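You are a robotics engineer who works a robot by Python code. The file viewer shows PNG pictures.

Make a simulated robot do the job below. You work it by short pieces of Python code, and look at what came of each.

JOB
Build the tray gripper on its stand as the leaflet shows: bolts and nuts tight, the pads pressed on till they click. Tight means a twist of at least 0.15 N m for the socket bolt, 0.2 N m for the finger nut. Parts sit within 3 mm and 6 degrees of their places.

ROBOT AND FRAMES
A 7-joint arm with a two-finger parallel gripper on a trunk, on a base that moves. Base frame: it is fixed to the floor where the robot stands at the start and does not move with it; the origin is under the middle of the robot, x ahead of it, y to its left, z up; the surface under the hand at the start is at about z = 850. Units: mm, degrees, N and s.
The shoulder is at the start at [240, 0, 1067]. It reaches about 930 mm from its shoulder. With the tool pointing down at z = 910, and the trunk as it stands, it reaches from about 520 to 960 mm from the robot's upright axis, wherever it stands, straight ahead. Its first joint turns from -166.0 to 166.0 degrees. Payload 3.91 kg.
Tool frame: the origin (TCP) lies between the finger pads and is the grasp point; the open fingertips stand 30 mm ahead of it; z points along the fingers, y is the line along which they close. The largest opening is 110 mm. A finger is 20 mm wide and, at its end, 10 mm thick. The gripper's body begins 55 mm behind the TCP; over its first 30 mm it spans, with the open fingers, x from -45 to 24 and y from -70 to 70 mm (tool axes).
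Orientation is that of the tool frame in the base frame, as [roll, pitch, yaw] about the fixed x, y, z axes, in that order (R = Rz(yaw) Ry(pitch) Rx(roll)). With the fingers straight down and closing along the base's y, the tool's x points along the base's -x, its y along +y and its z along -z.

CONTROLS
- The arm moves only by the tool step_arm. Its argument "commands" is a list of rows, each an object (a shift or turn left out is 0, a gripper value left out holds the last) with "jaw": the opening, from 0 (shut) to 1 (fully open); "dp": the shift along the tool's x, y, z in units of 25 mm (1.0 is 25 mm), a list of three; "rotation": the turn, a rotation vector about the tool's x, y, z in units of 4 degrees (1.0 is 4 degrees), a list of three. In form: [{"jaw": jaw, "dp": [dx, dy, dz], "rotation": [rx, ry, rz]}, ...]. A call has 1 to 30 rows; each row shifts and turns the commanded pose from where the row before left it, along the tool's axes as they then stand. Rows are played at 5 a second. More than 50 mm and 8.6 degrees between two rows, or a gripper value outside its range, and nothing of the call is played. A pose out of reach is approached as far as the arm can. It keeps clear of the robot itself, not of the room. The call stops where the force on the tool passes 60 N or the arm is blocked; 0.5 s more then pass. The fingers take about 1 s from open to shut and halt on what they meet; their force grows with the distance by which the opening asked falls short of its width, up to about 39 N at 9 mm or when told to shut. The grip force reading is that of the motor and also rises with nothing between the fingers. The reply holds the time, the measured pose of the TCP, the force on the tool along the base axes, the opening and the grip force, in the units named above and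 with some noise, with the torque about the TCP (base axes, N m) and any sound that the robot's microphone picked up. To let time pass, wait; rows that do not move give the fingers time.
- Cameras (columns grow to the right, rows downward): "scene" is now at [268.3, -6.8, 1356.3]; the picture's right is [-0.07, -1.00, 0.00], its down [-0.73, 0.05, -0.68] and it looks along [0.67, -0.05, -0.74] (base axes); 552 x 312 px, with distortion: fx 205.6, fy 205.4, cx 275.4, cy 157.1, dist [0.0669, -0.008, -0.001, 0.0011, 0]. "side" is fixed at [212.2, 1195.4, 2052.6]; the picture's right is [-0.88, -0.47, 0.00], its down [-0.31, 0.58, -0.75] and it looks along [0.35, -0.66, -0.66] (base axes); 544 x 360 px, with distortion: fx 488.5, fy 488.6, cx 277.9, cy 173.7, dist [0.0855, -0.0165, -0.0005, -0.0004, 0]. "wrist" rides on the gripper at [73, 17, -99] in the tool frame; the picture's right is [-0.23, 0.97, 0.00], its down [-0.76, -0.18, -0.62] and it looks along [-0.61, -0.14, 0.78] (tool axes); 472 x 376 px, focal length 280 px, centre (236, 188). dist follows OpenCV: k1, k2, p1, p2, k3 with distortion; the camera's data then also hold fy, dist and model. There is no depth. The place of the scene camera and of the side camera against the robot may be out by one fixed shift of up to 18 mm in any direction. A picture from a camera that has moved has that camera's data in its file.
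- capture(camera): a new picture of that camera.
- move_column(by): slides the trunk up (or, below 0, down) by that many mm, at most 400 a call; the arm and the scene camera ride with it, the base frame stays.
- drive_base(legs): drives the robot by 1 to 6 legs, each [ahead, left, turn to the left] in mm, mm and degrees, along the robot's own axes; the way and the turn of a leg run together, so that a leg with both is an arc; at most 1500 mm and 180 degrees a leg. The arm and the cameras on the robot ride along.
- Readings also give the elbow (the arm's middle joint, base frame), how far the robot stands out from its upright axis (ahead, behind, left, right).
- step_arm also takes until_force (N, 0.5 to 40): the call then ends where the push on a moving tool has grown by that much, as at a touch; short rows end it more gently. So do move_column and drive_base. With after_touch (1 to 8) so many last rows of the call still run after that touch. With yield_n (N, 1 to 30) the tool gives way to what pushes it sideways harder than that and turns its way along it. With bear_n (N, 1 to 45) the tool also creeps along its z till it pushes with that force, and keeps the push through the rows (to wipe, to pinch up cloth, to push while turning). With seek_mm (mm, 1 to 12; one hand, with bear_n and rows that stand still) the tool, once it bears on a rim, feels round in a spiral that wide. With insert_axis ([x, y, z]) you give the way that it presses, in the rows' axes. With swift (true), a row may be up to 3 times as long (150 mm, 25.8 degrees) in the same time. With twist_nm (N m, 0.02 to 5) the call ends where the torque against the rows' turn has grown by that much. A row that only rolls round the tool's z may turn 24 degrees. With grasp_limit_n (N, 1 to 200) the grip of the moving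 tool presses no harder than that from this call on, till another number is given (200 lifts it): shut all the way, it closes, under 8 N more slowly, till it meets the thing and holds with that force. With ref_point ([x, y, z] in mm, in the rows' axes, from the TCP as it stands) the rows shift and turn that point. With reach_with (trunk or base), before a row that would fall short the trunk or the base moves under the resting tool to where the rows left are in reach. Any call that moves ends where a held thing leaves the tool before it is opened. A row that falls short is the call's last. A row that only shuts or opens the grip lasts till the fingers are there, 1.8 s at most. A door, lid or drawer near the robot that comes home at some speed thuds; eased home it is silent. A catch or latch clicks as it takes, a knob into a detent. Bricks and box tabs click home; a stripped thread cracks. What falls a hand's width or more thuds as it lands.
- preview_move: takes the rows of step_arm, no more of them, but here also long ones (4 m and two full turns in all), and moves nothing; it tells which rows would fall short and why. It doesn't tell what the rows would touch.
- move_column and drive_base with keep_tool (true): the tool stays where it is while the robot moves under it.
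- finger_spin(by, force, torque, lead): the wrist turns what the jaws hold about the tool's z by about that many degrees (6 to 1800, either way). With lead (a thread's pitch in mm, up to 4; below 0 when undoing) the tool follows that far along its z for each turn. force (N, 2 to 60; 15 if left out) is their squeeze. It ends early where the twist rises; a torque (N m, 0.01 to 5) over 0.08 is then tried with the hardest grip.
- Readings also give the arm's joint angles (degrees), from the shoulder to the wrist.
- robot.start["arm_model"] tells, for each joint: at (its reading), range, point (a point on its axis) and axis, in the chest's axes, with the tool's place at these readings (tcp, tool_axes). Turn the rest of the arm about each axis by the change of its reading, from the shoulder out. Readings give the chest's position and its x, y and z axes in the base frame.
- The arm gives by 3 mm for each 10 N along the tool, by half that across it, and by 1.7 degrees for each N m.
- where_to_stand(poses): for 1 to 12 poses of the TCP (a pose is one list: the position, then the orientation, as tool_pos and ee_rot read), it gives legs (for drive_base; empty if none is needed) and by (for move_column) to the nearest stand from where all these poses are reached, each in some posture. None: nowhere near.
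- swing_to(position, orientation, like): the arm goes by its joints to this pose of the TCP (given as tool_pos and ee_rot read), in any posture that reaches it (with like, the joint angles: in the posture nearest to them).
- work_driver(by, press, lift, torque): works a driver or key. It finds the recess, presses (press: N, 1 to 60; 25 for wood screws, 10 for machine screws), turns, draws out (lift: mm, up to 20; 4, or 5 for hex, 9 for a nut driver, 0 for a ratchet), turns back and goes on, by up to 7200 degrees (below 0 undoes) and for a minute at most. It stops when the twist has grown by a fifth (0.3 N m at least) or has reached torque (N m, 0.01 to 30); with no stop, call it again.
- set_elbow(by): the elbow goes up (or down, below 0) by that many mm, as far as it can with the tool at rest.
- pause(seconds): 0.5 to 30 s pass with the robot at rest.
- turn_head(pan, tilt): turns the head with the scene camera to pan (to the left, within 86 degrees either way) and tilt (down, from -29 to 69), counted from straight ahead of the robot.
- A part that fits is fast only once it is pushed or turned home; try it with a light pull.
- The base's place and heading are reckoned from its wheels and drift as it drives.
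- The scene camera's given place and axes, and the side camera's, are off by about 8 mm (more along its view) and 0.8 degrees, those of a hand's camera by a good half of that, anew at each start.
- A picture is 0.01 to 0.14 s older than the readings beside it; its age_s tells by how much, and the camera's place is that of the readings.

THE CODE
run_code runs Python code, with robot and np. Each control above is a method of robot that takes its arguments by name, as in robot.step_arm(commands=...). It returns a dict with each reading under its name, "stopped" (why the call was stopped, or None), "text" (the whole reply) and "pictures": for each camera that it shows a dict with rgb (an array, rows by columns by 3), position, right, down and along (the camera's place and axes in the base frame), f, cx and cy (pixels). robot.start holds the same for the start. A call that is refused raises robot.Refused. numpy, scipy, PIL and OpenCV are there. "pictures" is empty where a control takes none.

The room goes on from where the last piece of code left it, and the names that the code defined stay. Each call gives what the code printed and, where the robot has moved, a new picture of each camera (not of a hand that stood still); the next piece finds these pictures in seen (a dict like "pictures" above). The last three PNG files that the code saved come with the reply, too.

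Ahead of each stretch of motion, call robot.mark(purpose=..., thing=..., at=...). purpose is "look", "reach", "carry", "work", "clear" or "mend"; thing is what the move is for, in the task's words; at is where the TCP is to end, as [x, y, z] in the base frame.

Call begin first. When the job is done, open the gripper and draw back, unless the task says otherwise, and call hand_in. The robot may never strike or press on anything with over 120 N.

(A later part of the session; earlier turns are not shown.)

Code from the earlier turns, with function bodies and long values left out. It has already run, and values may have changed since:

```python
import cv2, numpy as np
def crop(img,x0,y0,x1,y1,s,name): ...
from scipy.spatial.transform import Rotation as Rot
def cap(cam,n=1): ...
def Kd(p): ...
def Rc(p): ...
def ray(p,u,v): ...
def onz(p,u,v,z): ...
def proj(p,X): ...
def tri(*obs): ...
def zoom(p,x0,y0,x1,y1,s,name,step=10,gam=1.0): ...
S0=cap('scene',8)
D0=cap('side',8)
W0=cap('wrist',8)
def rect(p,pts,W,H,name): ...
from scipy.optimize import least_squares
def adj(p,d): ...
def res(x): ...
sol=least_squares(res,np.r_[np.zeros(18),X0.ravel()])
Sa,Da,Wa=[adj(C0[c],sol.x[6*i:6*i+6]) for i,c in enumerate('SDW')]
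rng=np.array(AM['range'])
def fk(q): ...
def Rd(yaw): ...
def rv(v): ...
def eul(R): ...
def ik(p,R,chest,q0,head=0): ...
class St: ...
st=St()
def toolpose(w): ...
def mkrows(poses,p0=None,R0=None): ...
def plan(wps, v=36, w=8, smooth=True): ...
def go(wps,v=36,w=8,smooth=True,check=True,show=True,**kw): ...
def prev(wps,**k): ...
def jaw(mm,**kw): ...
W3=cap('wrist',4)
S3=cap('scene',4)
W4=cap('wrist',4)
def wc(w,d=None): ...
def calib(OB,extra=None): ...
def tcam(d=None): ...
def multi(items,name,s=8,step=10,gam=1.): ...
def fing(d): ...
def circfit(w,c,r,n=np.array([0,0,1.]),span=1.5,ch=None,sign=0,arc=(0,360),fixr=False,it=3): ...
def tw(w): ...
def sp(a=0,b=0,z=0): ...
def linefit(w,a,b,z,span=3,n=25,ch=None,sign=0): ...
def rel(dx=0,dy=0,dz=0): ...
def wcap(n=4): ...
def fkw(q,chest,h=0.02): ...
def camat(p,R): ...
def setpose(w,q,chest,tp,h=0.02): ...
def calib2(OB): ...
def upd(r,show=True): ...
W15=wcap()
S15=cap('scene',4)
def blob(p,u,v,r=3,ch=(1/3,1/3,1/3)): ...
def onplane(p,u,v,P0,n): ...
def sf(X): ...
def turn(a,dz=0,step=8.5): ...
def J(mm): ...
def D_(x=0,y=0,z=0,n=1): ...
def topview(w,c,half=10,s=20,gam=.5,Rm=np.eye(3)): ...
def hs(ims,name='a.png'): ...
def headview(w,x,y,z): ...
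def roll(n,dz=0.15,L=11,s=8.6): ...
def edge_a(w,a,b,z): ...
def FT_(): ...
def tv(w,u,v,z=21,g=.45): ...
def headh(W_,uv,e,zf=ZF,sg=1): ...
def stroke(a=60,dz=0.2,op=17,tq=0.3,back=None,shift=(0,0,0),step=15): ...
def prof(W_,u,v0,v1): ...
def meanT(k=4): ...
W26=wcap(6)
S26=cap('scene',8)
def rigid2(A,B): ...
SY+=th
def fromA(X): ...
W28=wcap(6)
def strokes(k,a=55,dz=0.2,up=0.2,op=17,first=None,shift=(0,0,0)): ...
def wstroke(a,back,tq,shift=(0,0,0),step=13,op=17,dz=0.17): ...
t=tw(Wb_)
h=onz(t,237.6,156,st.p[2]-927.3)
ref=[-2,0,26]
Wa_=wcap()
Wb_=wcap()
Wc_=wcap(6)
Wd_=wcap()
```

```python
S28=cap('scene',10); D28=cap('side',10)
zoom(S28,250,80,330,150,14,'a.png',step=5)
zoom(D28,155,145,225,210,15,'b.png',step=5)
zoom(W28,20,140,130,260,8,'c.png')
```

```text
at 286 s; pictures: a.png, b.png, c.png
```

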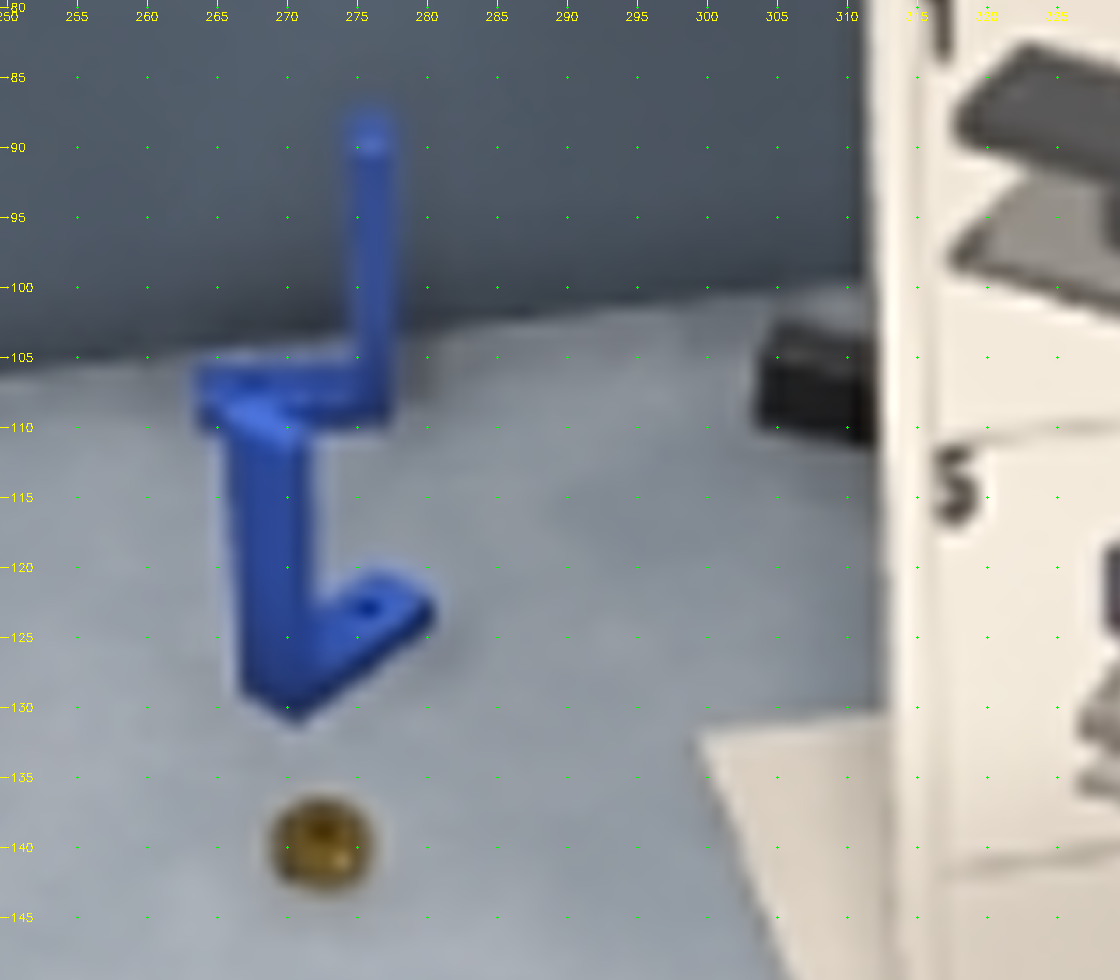

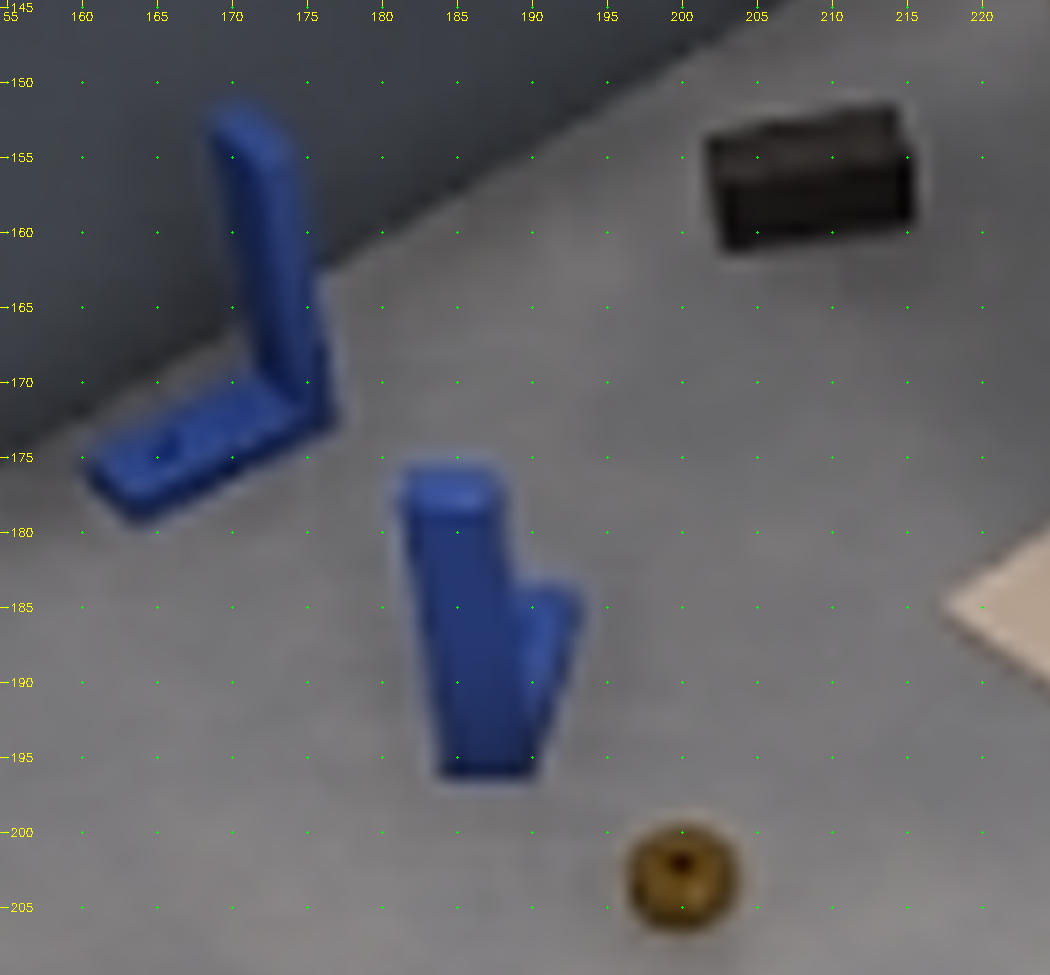

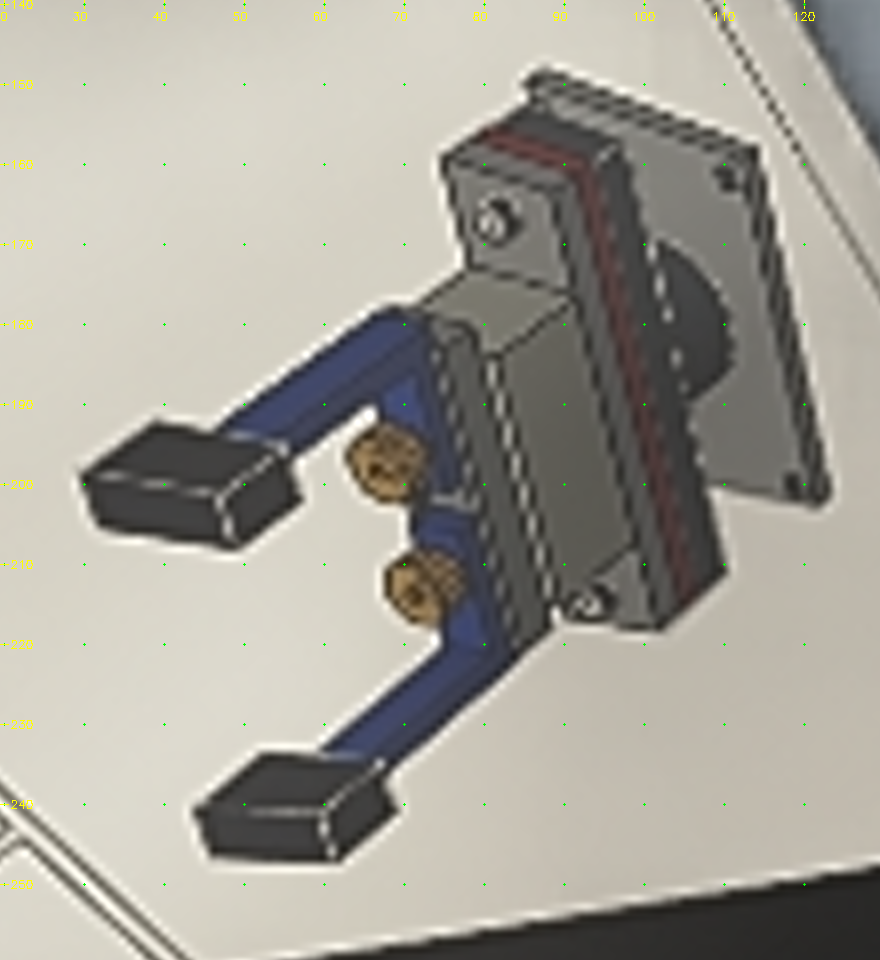

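```python
def spz(a,b,z): 
    X=sp(a,b); X[2]=z; return X
nutL_A=onz(wc(W4),414.6,120,861); print(nutL_A)
h1=onz(wc(W26),*blob(W26,173.3,79.3,7),866);h2=onz(wc(W26),*blob(W26,222.8,72.5,7),866)
known=[(spz(66.3,-46.5,857),blob(S28,328.6,215.2,2)*0+(328.6,215.2),(285.8,234.3)),(spz(-66,-46.3,857),(377.7,208.2),(312.2,212.5)),
(spz(76,0,927.5),(323,186),None),(spz(24,0,986),(349.6,168.5),None),(spz(-24,0,986),(369.8,166),None),
(h1,tuple(blob(S28,273,199.5,2)),None),(h2,tuple(blob(S28,291.5,200,2)),None),(fromA(nutL_A),(272.4,138.7),(200,202)),
(spz(76,0,899.5),None,(273.4,219.9)),(spz(-76,0,899.5),None,(304.1,195.6)),(fromA([765.8,376.4,884.6]),None,(241.6,241.4)),(fromA([890.5,387.5,866.5]),None,(206.8,232.8)),(fromA([494.3,-202.6,862]),None,(385.6,166.4))]
free={'f1top':((268.5,109.6),(184.6,177.2)),'f2top':((275.9,89),(171.2,153.6)),'f2hole':((267.5,106.7),(165.5,174.4)),'f1heelN':((270.7,131.2),(190.2,196.6)),'f1heelL':((266.7,129),(183.7,196.7)),'f1toeR':((280.6,122.3),(193.4,184)),'f2toeN':((263.6,110.5),(163.8,179.6)),'f2heelN':((277.5,110),(177.2,173)),'padLbot':((303.3,110.2),(202.8,161.5)),'padLtop':((304.8,102.4),(201.5,153.6)),'lfback':((299.3,131.8),(217.5,185)),'lfLT':((310.7,65.3),(220,131)),'lfLB':((315,171.7),(255.3,210.7))}
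def f(x):
    s=adj(S28,x[:6]);d=adj(D0,x[6:12]);r=[]
    for X,a,b in known:
        if a is not None: r+=list((proj(s,X)[0]-a)/.4)
        if b is not None: r+=list((proj(d,X)[0]-b)/.4)
    for X,(a,b) in zip(x[12:].reshape(-1,3),free.values()): r+=list((proj(s,X)[0]-a)/.4)+list((proj(d,X)[0]-b)/.4)
    return np.r_[r,x[:12]/[7,7,7,.6,.6,.6,15,15,7,.6,.6,1.2]]
X0=[tri((S28,)+a,(D0,)+b)[0] for a,b in free.values()]
s=least_squares(f,np.r_[np.zeros(12),np.ravel(X0)],loss='soft_l1'); print(s.x[:12],s.cost)
Sb,Db=adj(S28,s.x[:6]),adj(D0,s.x[6:12]); FX=dict(zip(free,s.x[12:].reshape(-1,3)))
for k,X in FX.items(): print(k,X.round(1),sf(X).round(1))
print('f1hole',onz(Sb,275.7,122.9,860))
print('wall',[sf(onz(Sb,*uv,850)).round(0) for uv in[(170.5,113.3),(250,106.3),(285,102.5),(310,99.8)]],[sf(onz(Db,*uv,850)).round(0) for uv in[(155,175.3),(180,160.3),(205,145.5)]])
print('padL',[(onz(Db,*uv,z).round(1)) for uv,z in[((202.8,161.5),850),((215.6,159.3),850),((201.5,153.6),874),((214.2,151.3),874),((215.4,154.6),874),((202.3,157),874)]])
```

```text
[992.35 279.71 861.  ]
[-2.8   6.1   2.12  0.62  0.34 -0.17  5.93  2.06  5.07  0.21  0.64 -1.02] 7.123419106813859
f1top [1049.2  251.8  938.9] [167.7 326.  938.9]
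f2top [1166.7  168.   934.6] [119.2 461.9 934.6]
f2hole [1181.5  200.5  854.4] [154.6 467.2 854.4]
f1heelN [1040.1  249.8  848.5] [163.3 317.7 848.5]
f1heelL [1063.8  256.2  843.1] [175.9 338.8 843.1]
f1toeR [1061.1  198.3  857.3] [119.5 352.  857.3]
f2toeN [1174.8  221.2  847.2] [172.6 455.2 847.2]
f2heelN [1157.3  165.3  843. ] [114.  453.6 843. ]
padLbot [1111.8   65.5  840.6] [  5.7 437.2 840.6]
padLtop [1119.6   57.4  871.2] [  0.  446.8 871.2]
lfback [986.1 158.  852.2] [ 60.2 290.9 852.2]
lfLT [ 944.7  172.  1115.9] [  62.4  247.3 1115.9]
lfLB [804.8 204.5 849. ] [ 55.3 103.8 849. ]
f1hole [1063.41  217.91  860.  ]
wall [array([548., 491., 850.]), array([227., 490., 850.]), array([ 75., 492., 850.]), array([-37., 492., 850.])] [array([181., 495., 850.]), array([ 66., 496., 850.]), array([-57., 496., 850.])]
padL [array([1105.4,   73.3,  850. ]), array([1069.8,   39.9,  850. ]), array([1117.6,   59.6,  874. ]), array([1082.9,   25.7,  874. ]), array([1068.3,   40.1,  874. ]), array([1103.9,   74.8,  874. ])]
at 286 s; pictures: none, as the robot has not moved
```

```python
def planeview(S,p,R,e1,e2,off,rng1,rng2,s=2.5):
    g1=np.arange(*rng1,1/s);g2=np.arange(*rng2,1/s);A,B=np.meshgrid(g1,g2)
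    X=p+(A[...,None]*np.array(e1)+B[...,None]*np.array(e2)+np.array(off)).reshape(-1,3)@R.T
    uv=proj(S,X).reshape(A.shape+(2,)).astype(np.float32); im=cv2.remap(S['rgb'],uv[...,0],uv[...,1],cv2.INTER_CUBIC); im=(255*(im/255.)**.7).astype(np.uint8)
    for a in range(rng1[0],rng1[1],20):
        for b in range(rng2[0],rng2[1],20): cv2.circle(im,(int((a-rng1[0])*s),int((b-rng2[0])*s)),1 if a else 2,(0,255,0),-1)
        cv2.putText(im,str(a),(int((a-rng1[0])*s)-12,12),0,.35,(255,255,0))
    for b in range(rng2[0],rng2[1],20): cv2.putText(im,str(b),(0,int((b-rng2[0])*s)+3),0,.35,(255,255,0))
    return im
dS=sol.x[:6]
p,R=toolpose(W15); a=planeview(adj(S15,dS),p,R,[1,0,0],[0,0,1],[0,0,0],(-140,160),(-280,60))
p,R=toolpose(W3); b=planeview(adj(S3,dS),p,R,[1,0,0],[0,0,1],[0,0,0],(-140,160),(-280,60))
hs([a,b])
p,R=toolpose(W26); a=planeview(adj(S26,s.x[:6]),p,R,[0,1,0],[0,0,1],[-45,0,0],(-140,140),(-280,60))
p,R=toolpose(W0); b=planeview(adj(S0,dS),p,R,[0,1,0],[0,0,1],[24,0,0],(-140,140),(-280,60))
hs([a,b],'b.png')
p,R=toolpose(W0); hs([planeview(Da,p,R,[1,0,0],[0,0,1],[0,0,0],(-140,160),(-280,60))],'c.png')
```

```text
at 286 s; pictures: a.png, b.png, c.png
```

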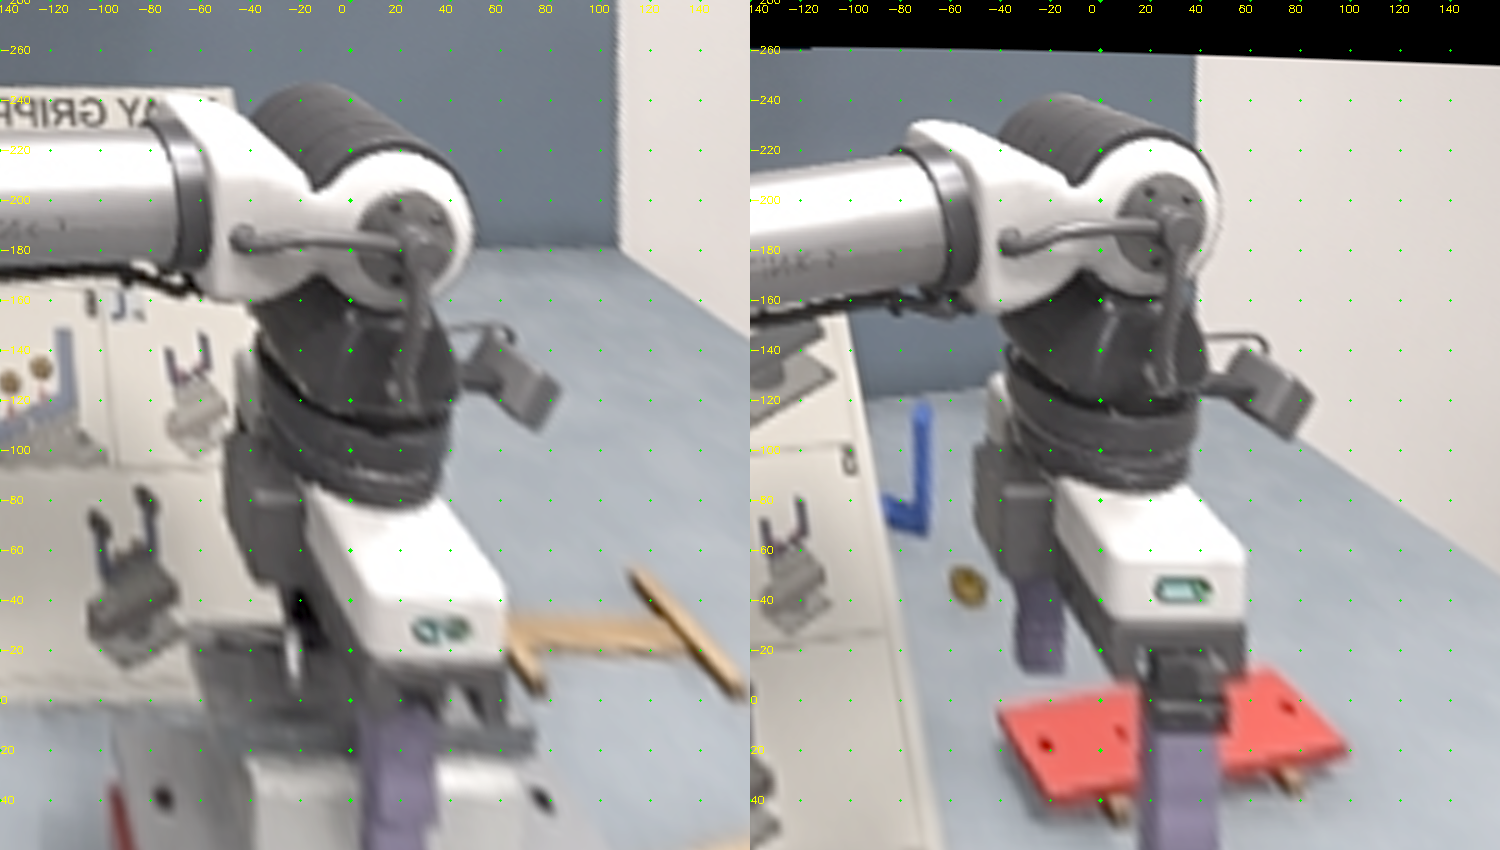

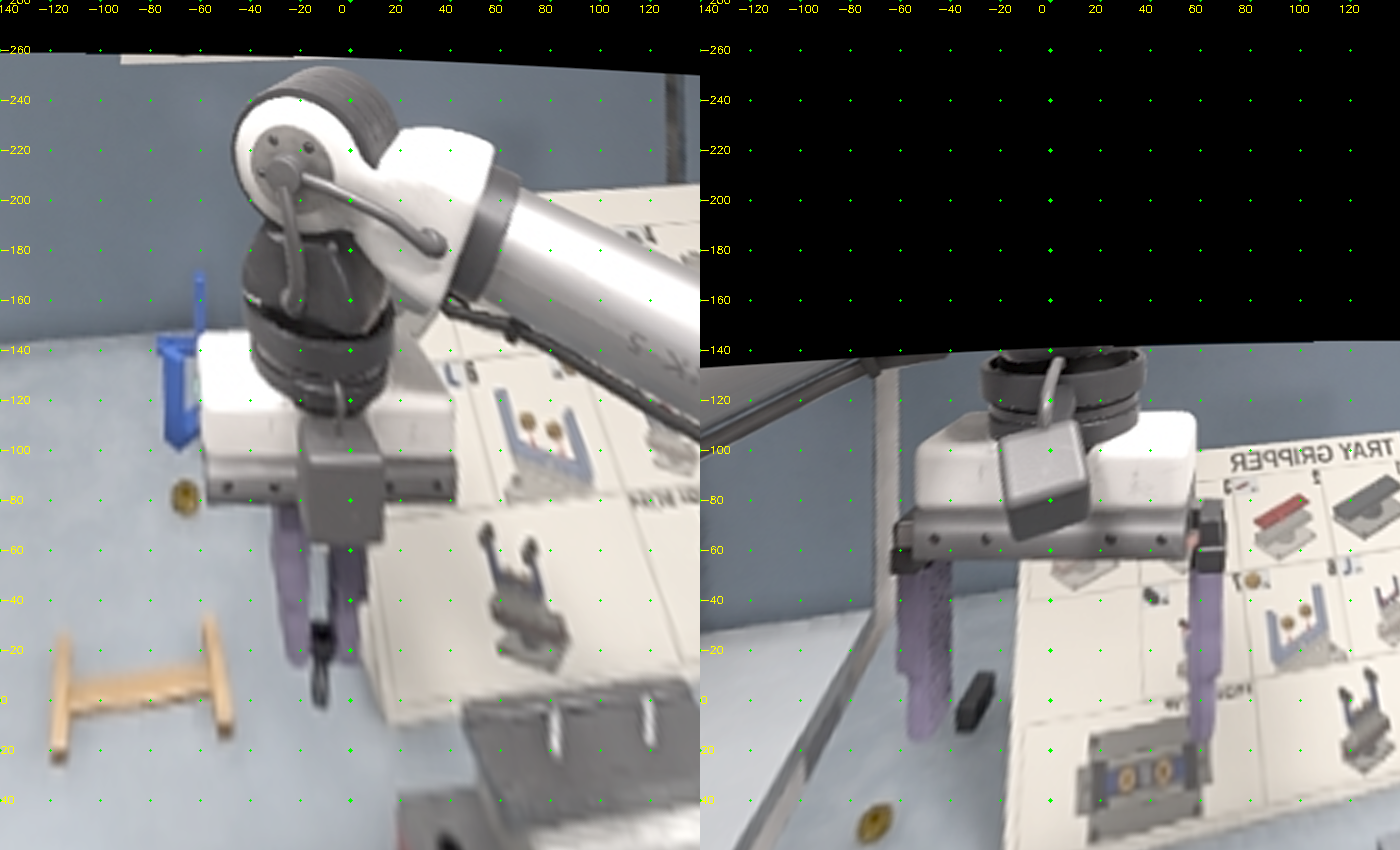

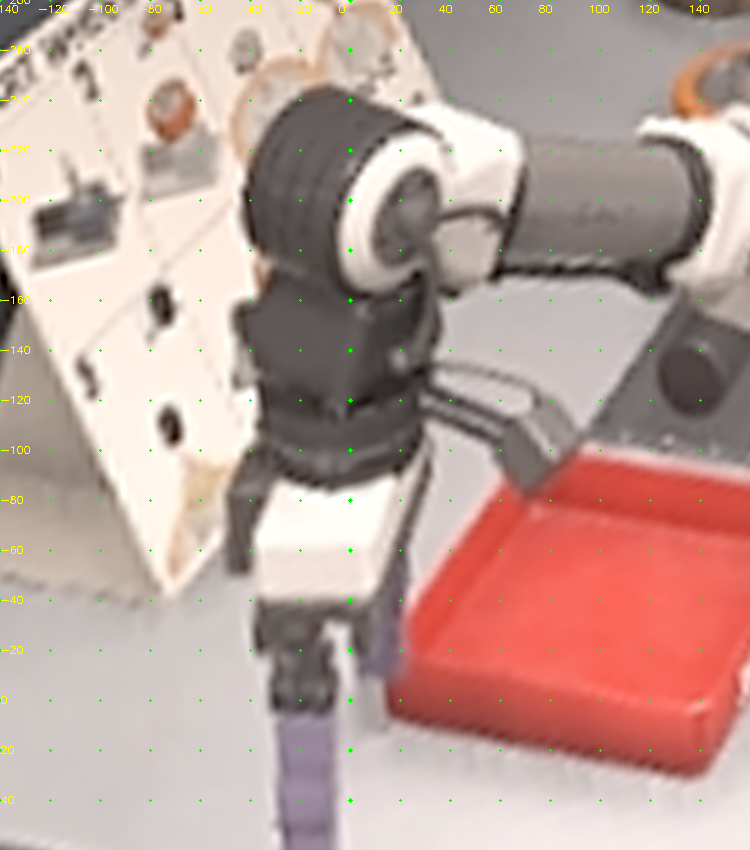

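```python
def jac(q):
    p,R,_=fk(q);Jm=np.zeros((6,7))
    for i in range(7):
        d=q.copy();d[i]+=.01;p2,R2,_=fk(d);Jm[:,i]=np.r_[(p2-p),Rot.from_matrix(R2@R.T).as_rotvec()*300]/.01
    return p,R,Jm
def sim(poses,q=None,chest=None,H=None):
    q=np.array(st.r['joint angles'] if q is None else q,float); chest=np.array(st.r['chest position'] if chest is None else chest); H=np.array(st.r['chest axes']).T if H is None else H; out=[]
    for ps in poses:
        pl=H.T@(ps[0]-chest);Rl=H.T@ps[1]
        for it in range(5):
            p,R,Jm=jac(q);e=np.r_[pl-p,Rot.from_matrix(Rl@R.T).as_rotvec()*300]
            dq=Jm.T@np.linalg.solve(Jm@Jm.T+.01*np.eye(6),e)
            lim=((q+dq)>rng[:,1])|((q+dq)<rng[:,0])
            if lim.any(): Jm[:,lim]=0; dq=Jm.T@np.linalg.solve(Jm@Jm.T+.01*np.eye(6),e)
            q=np.clip(q+dq,rng[:,0],rng[:,1])
        p,R,pts=fk(q); out.append((q.copy(),pts@H.T+chest,H@p+chest,H@R,np.linalg.norm(p-pl)))
    return out
HP=np.array([[x,y,z] for x in(-24,24) for y in(-66,-33,0,33,66) for z in(-55,-80,-110)]+[[-48,y,z] for y in(-20,20) for z in(-55,-105)]+[[x,y,z] for x,z in((62,-100),(80,-88),(100,-112),(82,-135)) for y in(0,38)]+[[x,y,z] for x in(-10,10) for y in(-32,32) for z in(30,0,-30)],float)
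def dleaf(X):
    s=sf(X); da=np.maximum(np.maximum(s[:,0]-62,-365-s[:,0]),0); P=s[:,1:]
    A=np.array([104,850.]);B=np.array([247,1116.]); t=np.clip((P-A)@(B-A)/((B-A)@(B-A)),0,1)
    return np.hypot(da,np.linalg.norm(P-A-t[:,None]*(B-A),axis=1))
def dasm(X):
    s=sf(X); return np.linalg.norm(np.maximum(np.c_[np.abs(s[:,0])-st.asm[0],np.abs(s[:,1])-25,s[:,2]-st.asm[1]],0),axis=1)
st.asm=(30,987)
def clear(o):
    q,pts,p,R,e=o; L=[]
    for a,b,r0,r1 in((pts[1],pts[3],55,62),(pts[3],pts[4],62,50),(pts[4],pts[5],45,48),(pts[5],p-R[:,2]*115,48,42)):
        for t in np.linspace(0,1,12): L.append(np.r_[a+(b-a)*t,r0+(r1-r0)*t])
    L=np.array(L);Hh=p+HP@R.T
    return np.array([(dleaf(L[:,:3])-L[:,3]).min(),dleaf(Hh).min(),min((489-sf(L[:,:3])[:,1]-L[:,3]).min(),(489-sf(Hh)[:,1]).min()),(dasm(L[:,:3])-L[:,3]).min(),dasm(Hh).min()])
def check(wps,every=4,**k):
    o=sim(plan(wps),**k); C=np.array([clear(a) for a in o])
    for i in list(range(0,len(o)-1,every))+[len(o)-1]: print(i,sf(o[i][2]).round(0),o[i][0].round(0),'elb',sf(o[i][1][3]).round(0),'clr',C[i].round(0),round(o[i][4],1))
    print('min arm-leaf,hand-leaf,wall,arm-asm,hand-asm',C.min(0).round(0)); return o
# test of the prediction on an earlier move
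ps=[(np.array([722,255,1020])+t*np.array([157,109,-55]),Rd(85-9*t)) for t in np.linspace(0,1,9)]
print(sim(ps,[37.9,108.5,-78.4,110.4,-68.7,94.0,-9.7],[209.2,98.9,1066.8],np.eye(3))[-1][0])
F1=np.array([1047,252,940.])
wps=[(spz(-84,0,975),None,None,15),(spz(-84,0,1050),Rd(-112)),(spz(150,30,1055),Rd(-95),44),(spz(195,200,1050),Rd(-78)),(F1+[0,0,70],Rd(-70))]
o=check(wps)
```

```text
[  9.44 102.82 -92.33  67.79 -77.25  92.7  -17.59]
0 [-79.  -0. 956.] [102. 104. -84. 115. -75.  89. 113.] elb [-100. -361. 1157.] clr [155.  98. 420.  55.  24.] 0.0
4 [ -69.    2. 1046.] [101. 109. -74. 111. -66.  97. 104.] elb [ -89. -355. 1194.] clr [195. 140. 419. 137.  39.] 0.0
8 [  68.   19. 1053.] [ 93. 113. -69. 123. -60.  93. 115.] elb [ -84. -306. 1219.] clr [183. 128. 402. 143.  44.] 0.0
12 [ 165.   86. 1053.] [ 73. 117. -74. 118. -59.  90. 117.] elb [ -60. -196. 1239.] clr [154. 123. 332. 192. 126.] 0.0
16 [ 190.  222. 1043.] [ 51. 114. -86.  93. -66.  93.  99.] elb [  -8.  -79. 1215.] clr [ 94.  45. 197. 160. 216.] 0.0
20 [ 167.  324. 1010.] [ 37. 108. -93.  67. -72.  94.  80.] elb [  41.  -13. 1177.] clr [ 63.  60.  98. 120. 271.] 0.0
min arm-leaf,hand-leaf,wall,arm-asm,hand-asm [63. 37. 98. 55. 24.]
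at 286 s; pictures: none, as the robot has not moved
```

```python
robot.mark(purpose='clear',thing='socket bolt',at=list(spz(-84,0,1050)))
jaw(22)
robot.mark(purpose='reach',thing='finger',at=list(F1))
wps=[(spz(-82,0,975),None,None,15),(spz(-84,0,1050),Rd(-112)),(spz(155,30,1055),Rd(-95),46),(spz(200,200,1050),Rd(-78)),(F1+[0,0,60],Rd(-70))]
prev(wps); go(wps)
W29=wcap(6); S29=cap('scene',4)
zoom(W29,0,0,472,260,3,'a.png',step=20)
```

```text
t 286.9 p [667.8  104.91 951.7 ] e [ 179.99    0.1  -120.1 ] F [0.3, 0.3, 1.0] T [0.04, 0.04, 0.0] w 22.1 g 0.2 stop None
   q [102.1, 103.8, -84.6, 115.8, -75.2, 88.7, 113.3] elb [314.3, 178.7, 1158.2] chest [382.5, 529.3, 1066.0] mean force: [-0.12, 0.43, -0.05]
every row is in reach
t 291.7 p [1048.91  250.8   999.29] e [179.9   -0.1  -70.03] F [-0.1, -0.3, 0.2] T [0.03, 0.02, -0.01] w 44.7 g 0.1 stop None
   q [36.6, 105.7, -90.8, 67.8, -75.3, 95.3, 80.7] elb [691.5, 218.5, 1163.8] chest [383.2, 529.5, 1065.9]
at 292 s; pictures: scene, wrist, side, a.png
```

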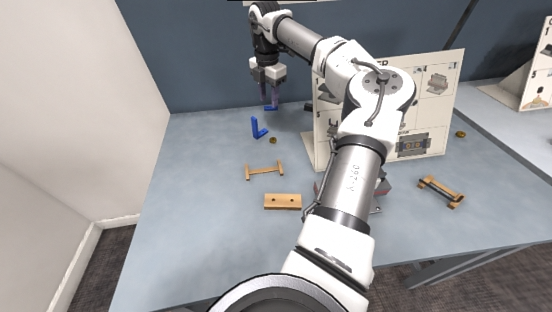

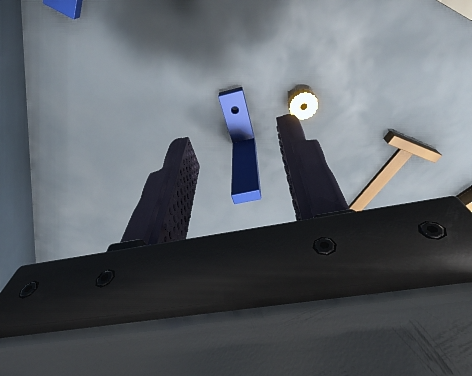

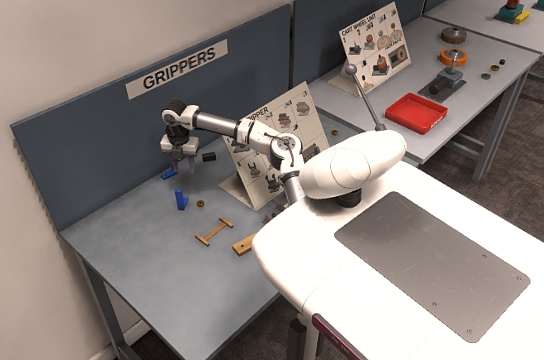

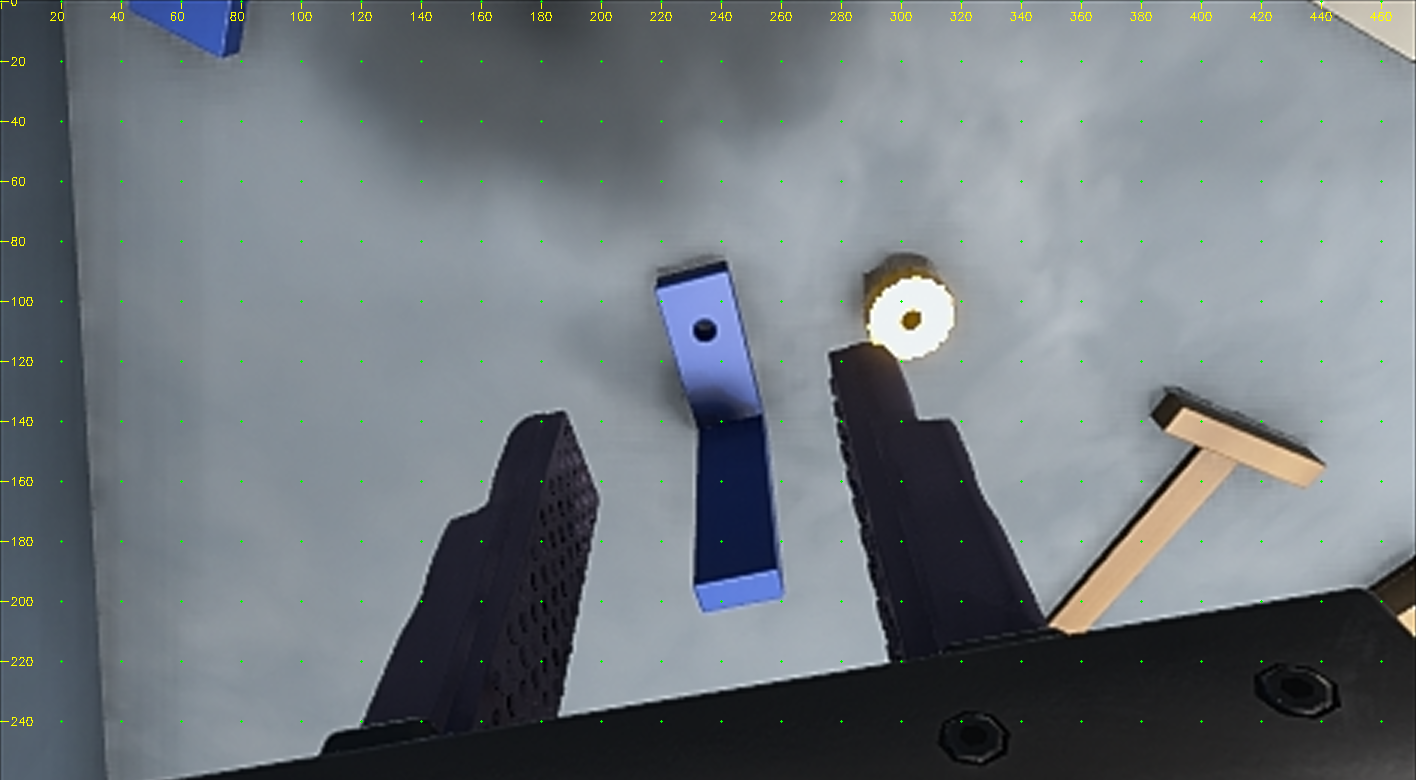

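```python
D29=cap('side',8)
multi([(D28,150,140,230,220),(D29,150,140,230,220)],'b.png',s=8)
zoom(W29,205,78,330,212,8,'a.png')
w=wc(W29)
print('hole',circfit(w,onz(w,234.6,109.7,860),3.4,sign=1)[:2])
print('foot',[onz(w,*uv,860) for uv in[(218.3,96),(242,90.2),(231.5,142.3),(253.7,137.3)]])
for z in (935,940,945): print('top',[onz(w,*uv,z) for uv in[(231,194.3),(259,189),(234,203.8),(261,198.7)]])
print('nut',onz(w,303.4,106.3,862),fromA(nutL_A),'wall',[sf(onz(w,*uv,850)) for uv in[(21.5,10),(31,180)]],'f2',[sf(onz(w,*uv,940)) for uv in[(43,3),(74,19),(79.5,18)]])
```

```text
hole (array([1047.43,  277.39,  860.  ]), 7.15)
foot [array([1062.67,  266.71,  860.  ]), array([1042.9 ,  259.43,  860.  ]), array([1046.75,  310.33,  860.  ]), array([1026.28,  302.59,  860.  ])]
top [array([1045.47,  313.57,  935.  ]), array([1025.13,  306.05,  935.  ]), array([1042.18,  322.87,  935.  ]), array([1022.06,  315.28,  935.  ])]
top [array([1045.78,  309.48,  940.  ]), array([1026.06,  302.19,  940.  ]), array([1042.59,  318.5 ,  940.  ]), array([1023.09,  311.14,  940.  ])]
top [array([1046.1 ,  305.39,  945.  ]), array([1026.99,  298.32,  945.  ]), array([1043.  ,  314.12,  945.  ]), array([1024.11,  306.99,  945.  ])]
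nut [987.75 266.69 862.  ] [986.59 266.43 861.  ] wall [array([184.12, 494.94, 850.  ]), array([357.58, 494.75, 850.  ])] f2 [array([146.45, 433.85, 940.  ]), array([147.82, 419.74, 940.  ]), array([146.34, 417.25, 940.  ])]
at 292 s; pictures: b.png, a.png
```

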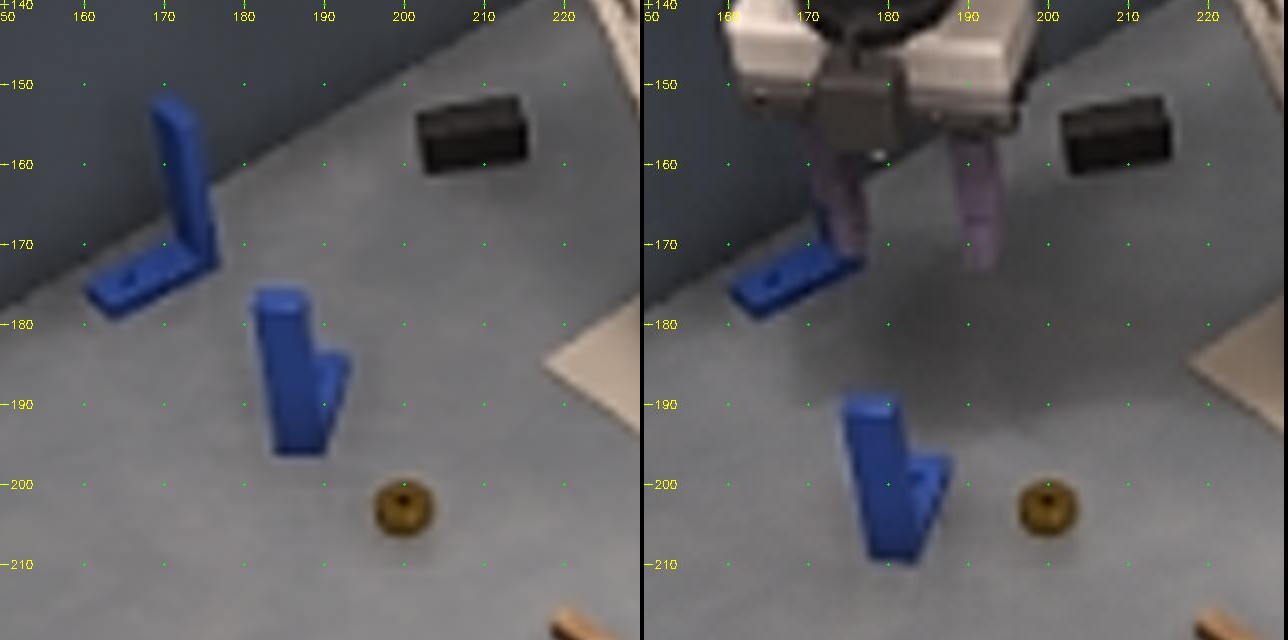

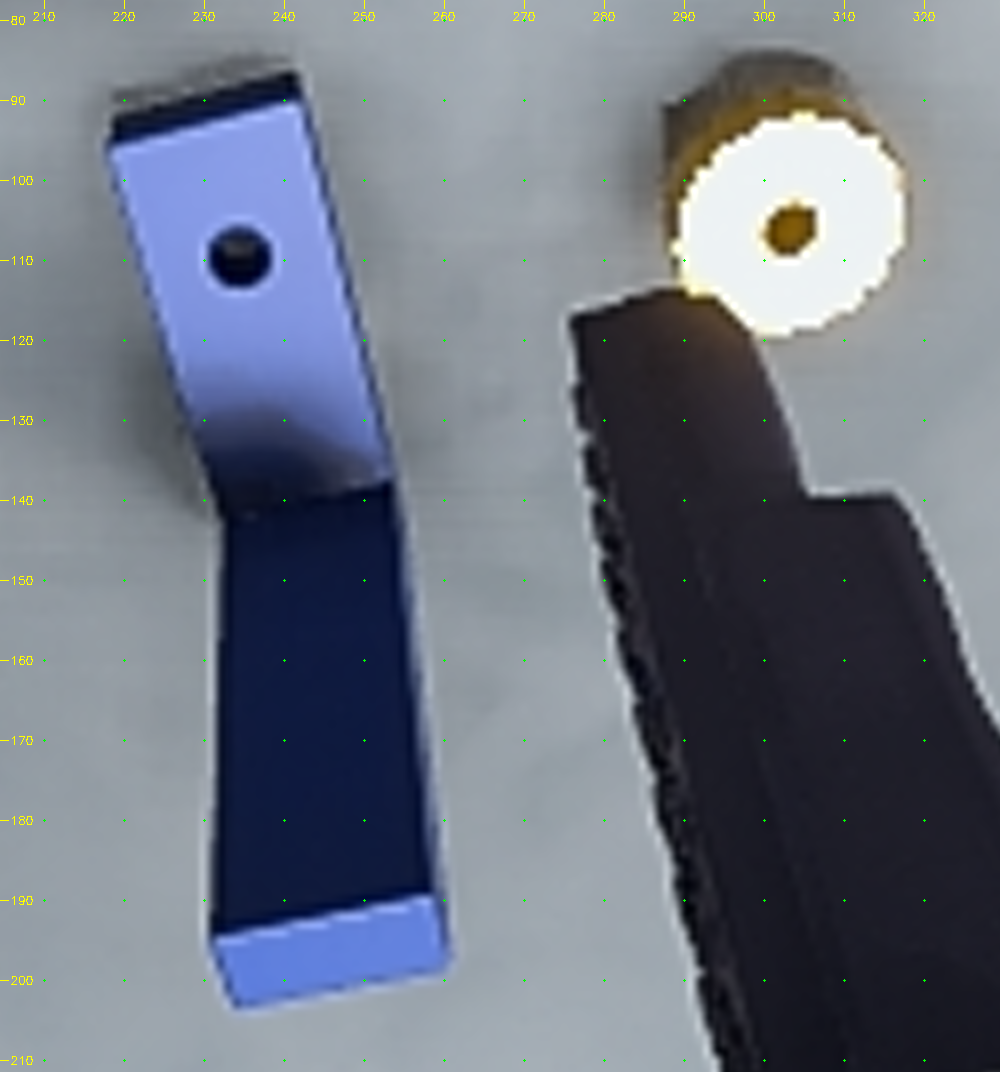

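```python
F1=np.array([1034.4,311,938.]); R=Rd(-69.5)
robot.mark(purpose='reach',thing='finger',at=list(F1))
go([(F1+[0,0,52],R,42,28),(F1+[0,0,35],R,42,14),(F1,R,42,18)])
W30=wcap(6)
zoom(W30,170,20,300,200,6,'a.png')
```

```text
t 293.7 p [1034.    310.72  938.25] e [179.84  -0.09 -70.02] F [0.3, -0.2, -0.4] T [0.0, 0.0, -0.01] w 41.9 g 0.1 stop None
   q [38.0, 102.6, -93.2, 81.4, -77.1, 89.0, 91.9] elb [689.9, 210.2, 1144.2] chest [383.4, 529.4, 1065.9]
at 294 s; pictures: scene, wrist, side, a.png
```

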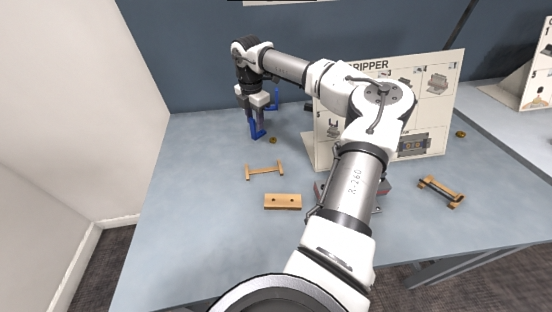

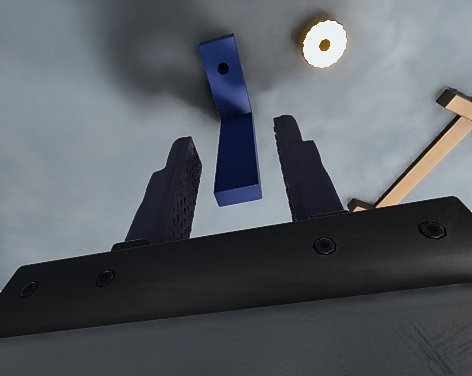

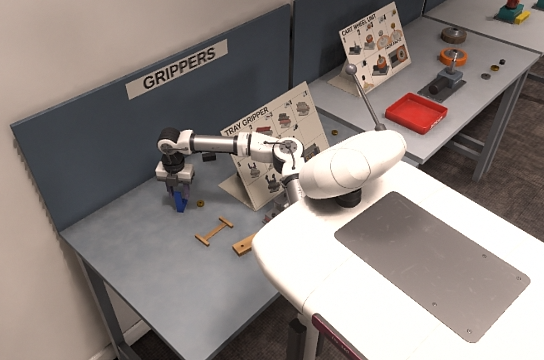

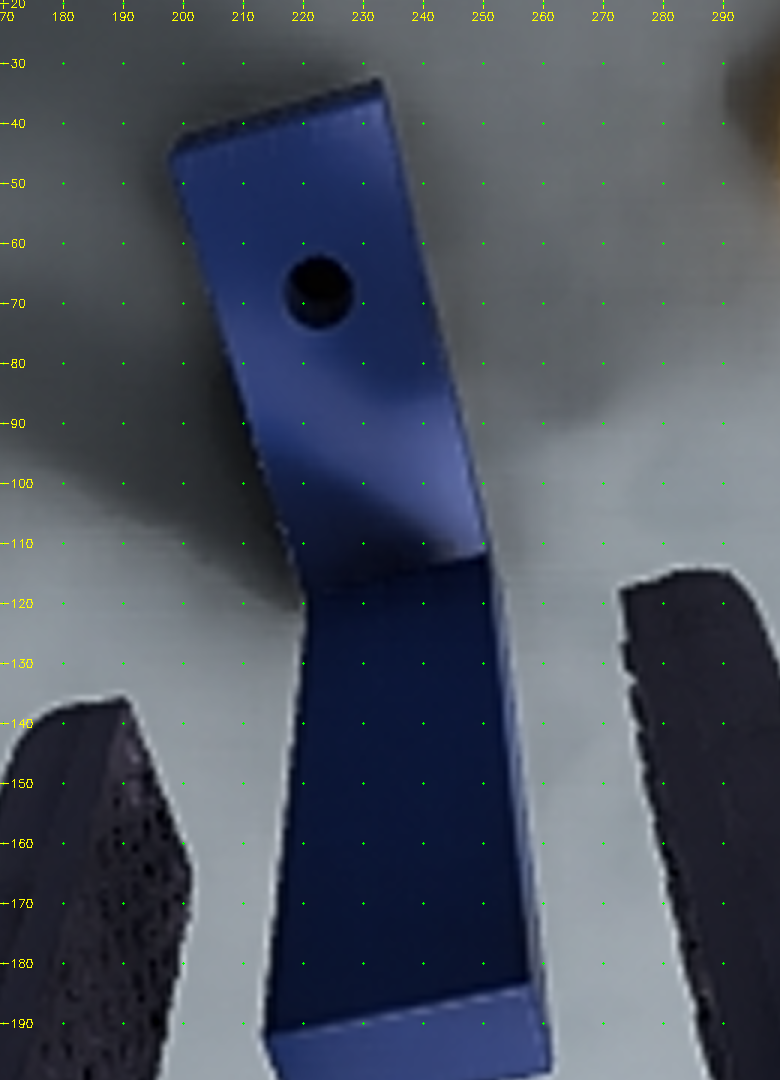

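```python
jaw(0)
W31=wcap(4)
robot.mark(purpose='carry',thing='finger',at=list(spz(60,0,1053)))
R=Rd(SY-180)
wps=[(st.p+[0,0,45],None,None,22),(spz(205,170,1060),Rd(-85)),(spz(125,20,1095),R),(spz(82,0,1086),R,None,20)]
o=check(wps)
go(wps)
W32=wcap(6); S32=cap('scene',4)
zoom(W32,160,0,300,210,6,'a.png')
zoom(W30,285,0,360,80,10,'b.png')
```

```text
t 294.7 p [1033.63  311.1   938.74] e [179.87  -0.09 -69.58] F [0.4, 0.1, -0.1] T [-0.01, 0.0, 0.01] w 21.1 g 38.8 stop None
   q [38.0, 102.6, -93.1, 81.5, -77.2, 89.0, 91.5] elb [689.9, 210.2, 1144.2] chest [383.3, 529.4, 1065.9] mean force: [-0.08, 0.35, 0.23]
0 [220. 295. 945.] [ 38. 103. -93.  81. -77.  89.  91.] elb [  28.  -11. 1146.] clr [ 56. 103. 127.  91. 265.] 0.0
4 [ 214.  240. 1017.] [ 46. 110. -86.  91. -70.  93. 102.] elb [   2.  -51. 1190.] clr [109.  49. 180. 133. 230.] 0.0
8 [ 180.  123. 1071.] [ 66. 116. -74. 110. -60.  94. 120.] elb [ -48. -154. 1231.] clr [143. 119. 296. 199. 159.] 0.0
12 [ 117.   18. 1093.] [ 88. 115. -62. 123. -54.  97. 127.] elb [ -78. -280. 1232.] clr [209. 155. 405. 195. 107.] 0.0
15 [  82.   -0. 1086.] [ 94. 112. -62. 124. -56.  99. 123.] elb [ -86. -311. 1215.] clr [217. 161. 423. 178.  81.] 0.0
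min arm-leaf,hand-leaf,wall,arm-asm,hand-asm [ 56.  49. 127.  91.  81.]
t 298.4 p [ 713.43  259.15 1084.07] e [-179.99    0.05 -105.69] F [-0.5, -0.3, 0.0] T [-0.02, 0.0, -0.01] w 21.1 g 39.1 stop None
   q [92.1, 109.2, -61.2, 123.9, -57.4, 101.2, 124.7] elb [374.3, 172.5, 1201.6] chest [383.4, 529.5, 1065.9]
at 298 s; pictures: scene, wrist, side, a.png, b.png
```

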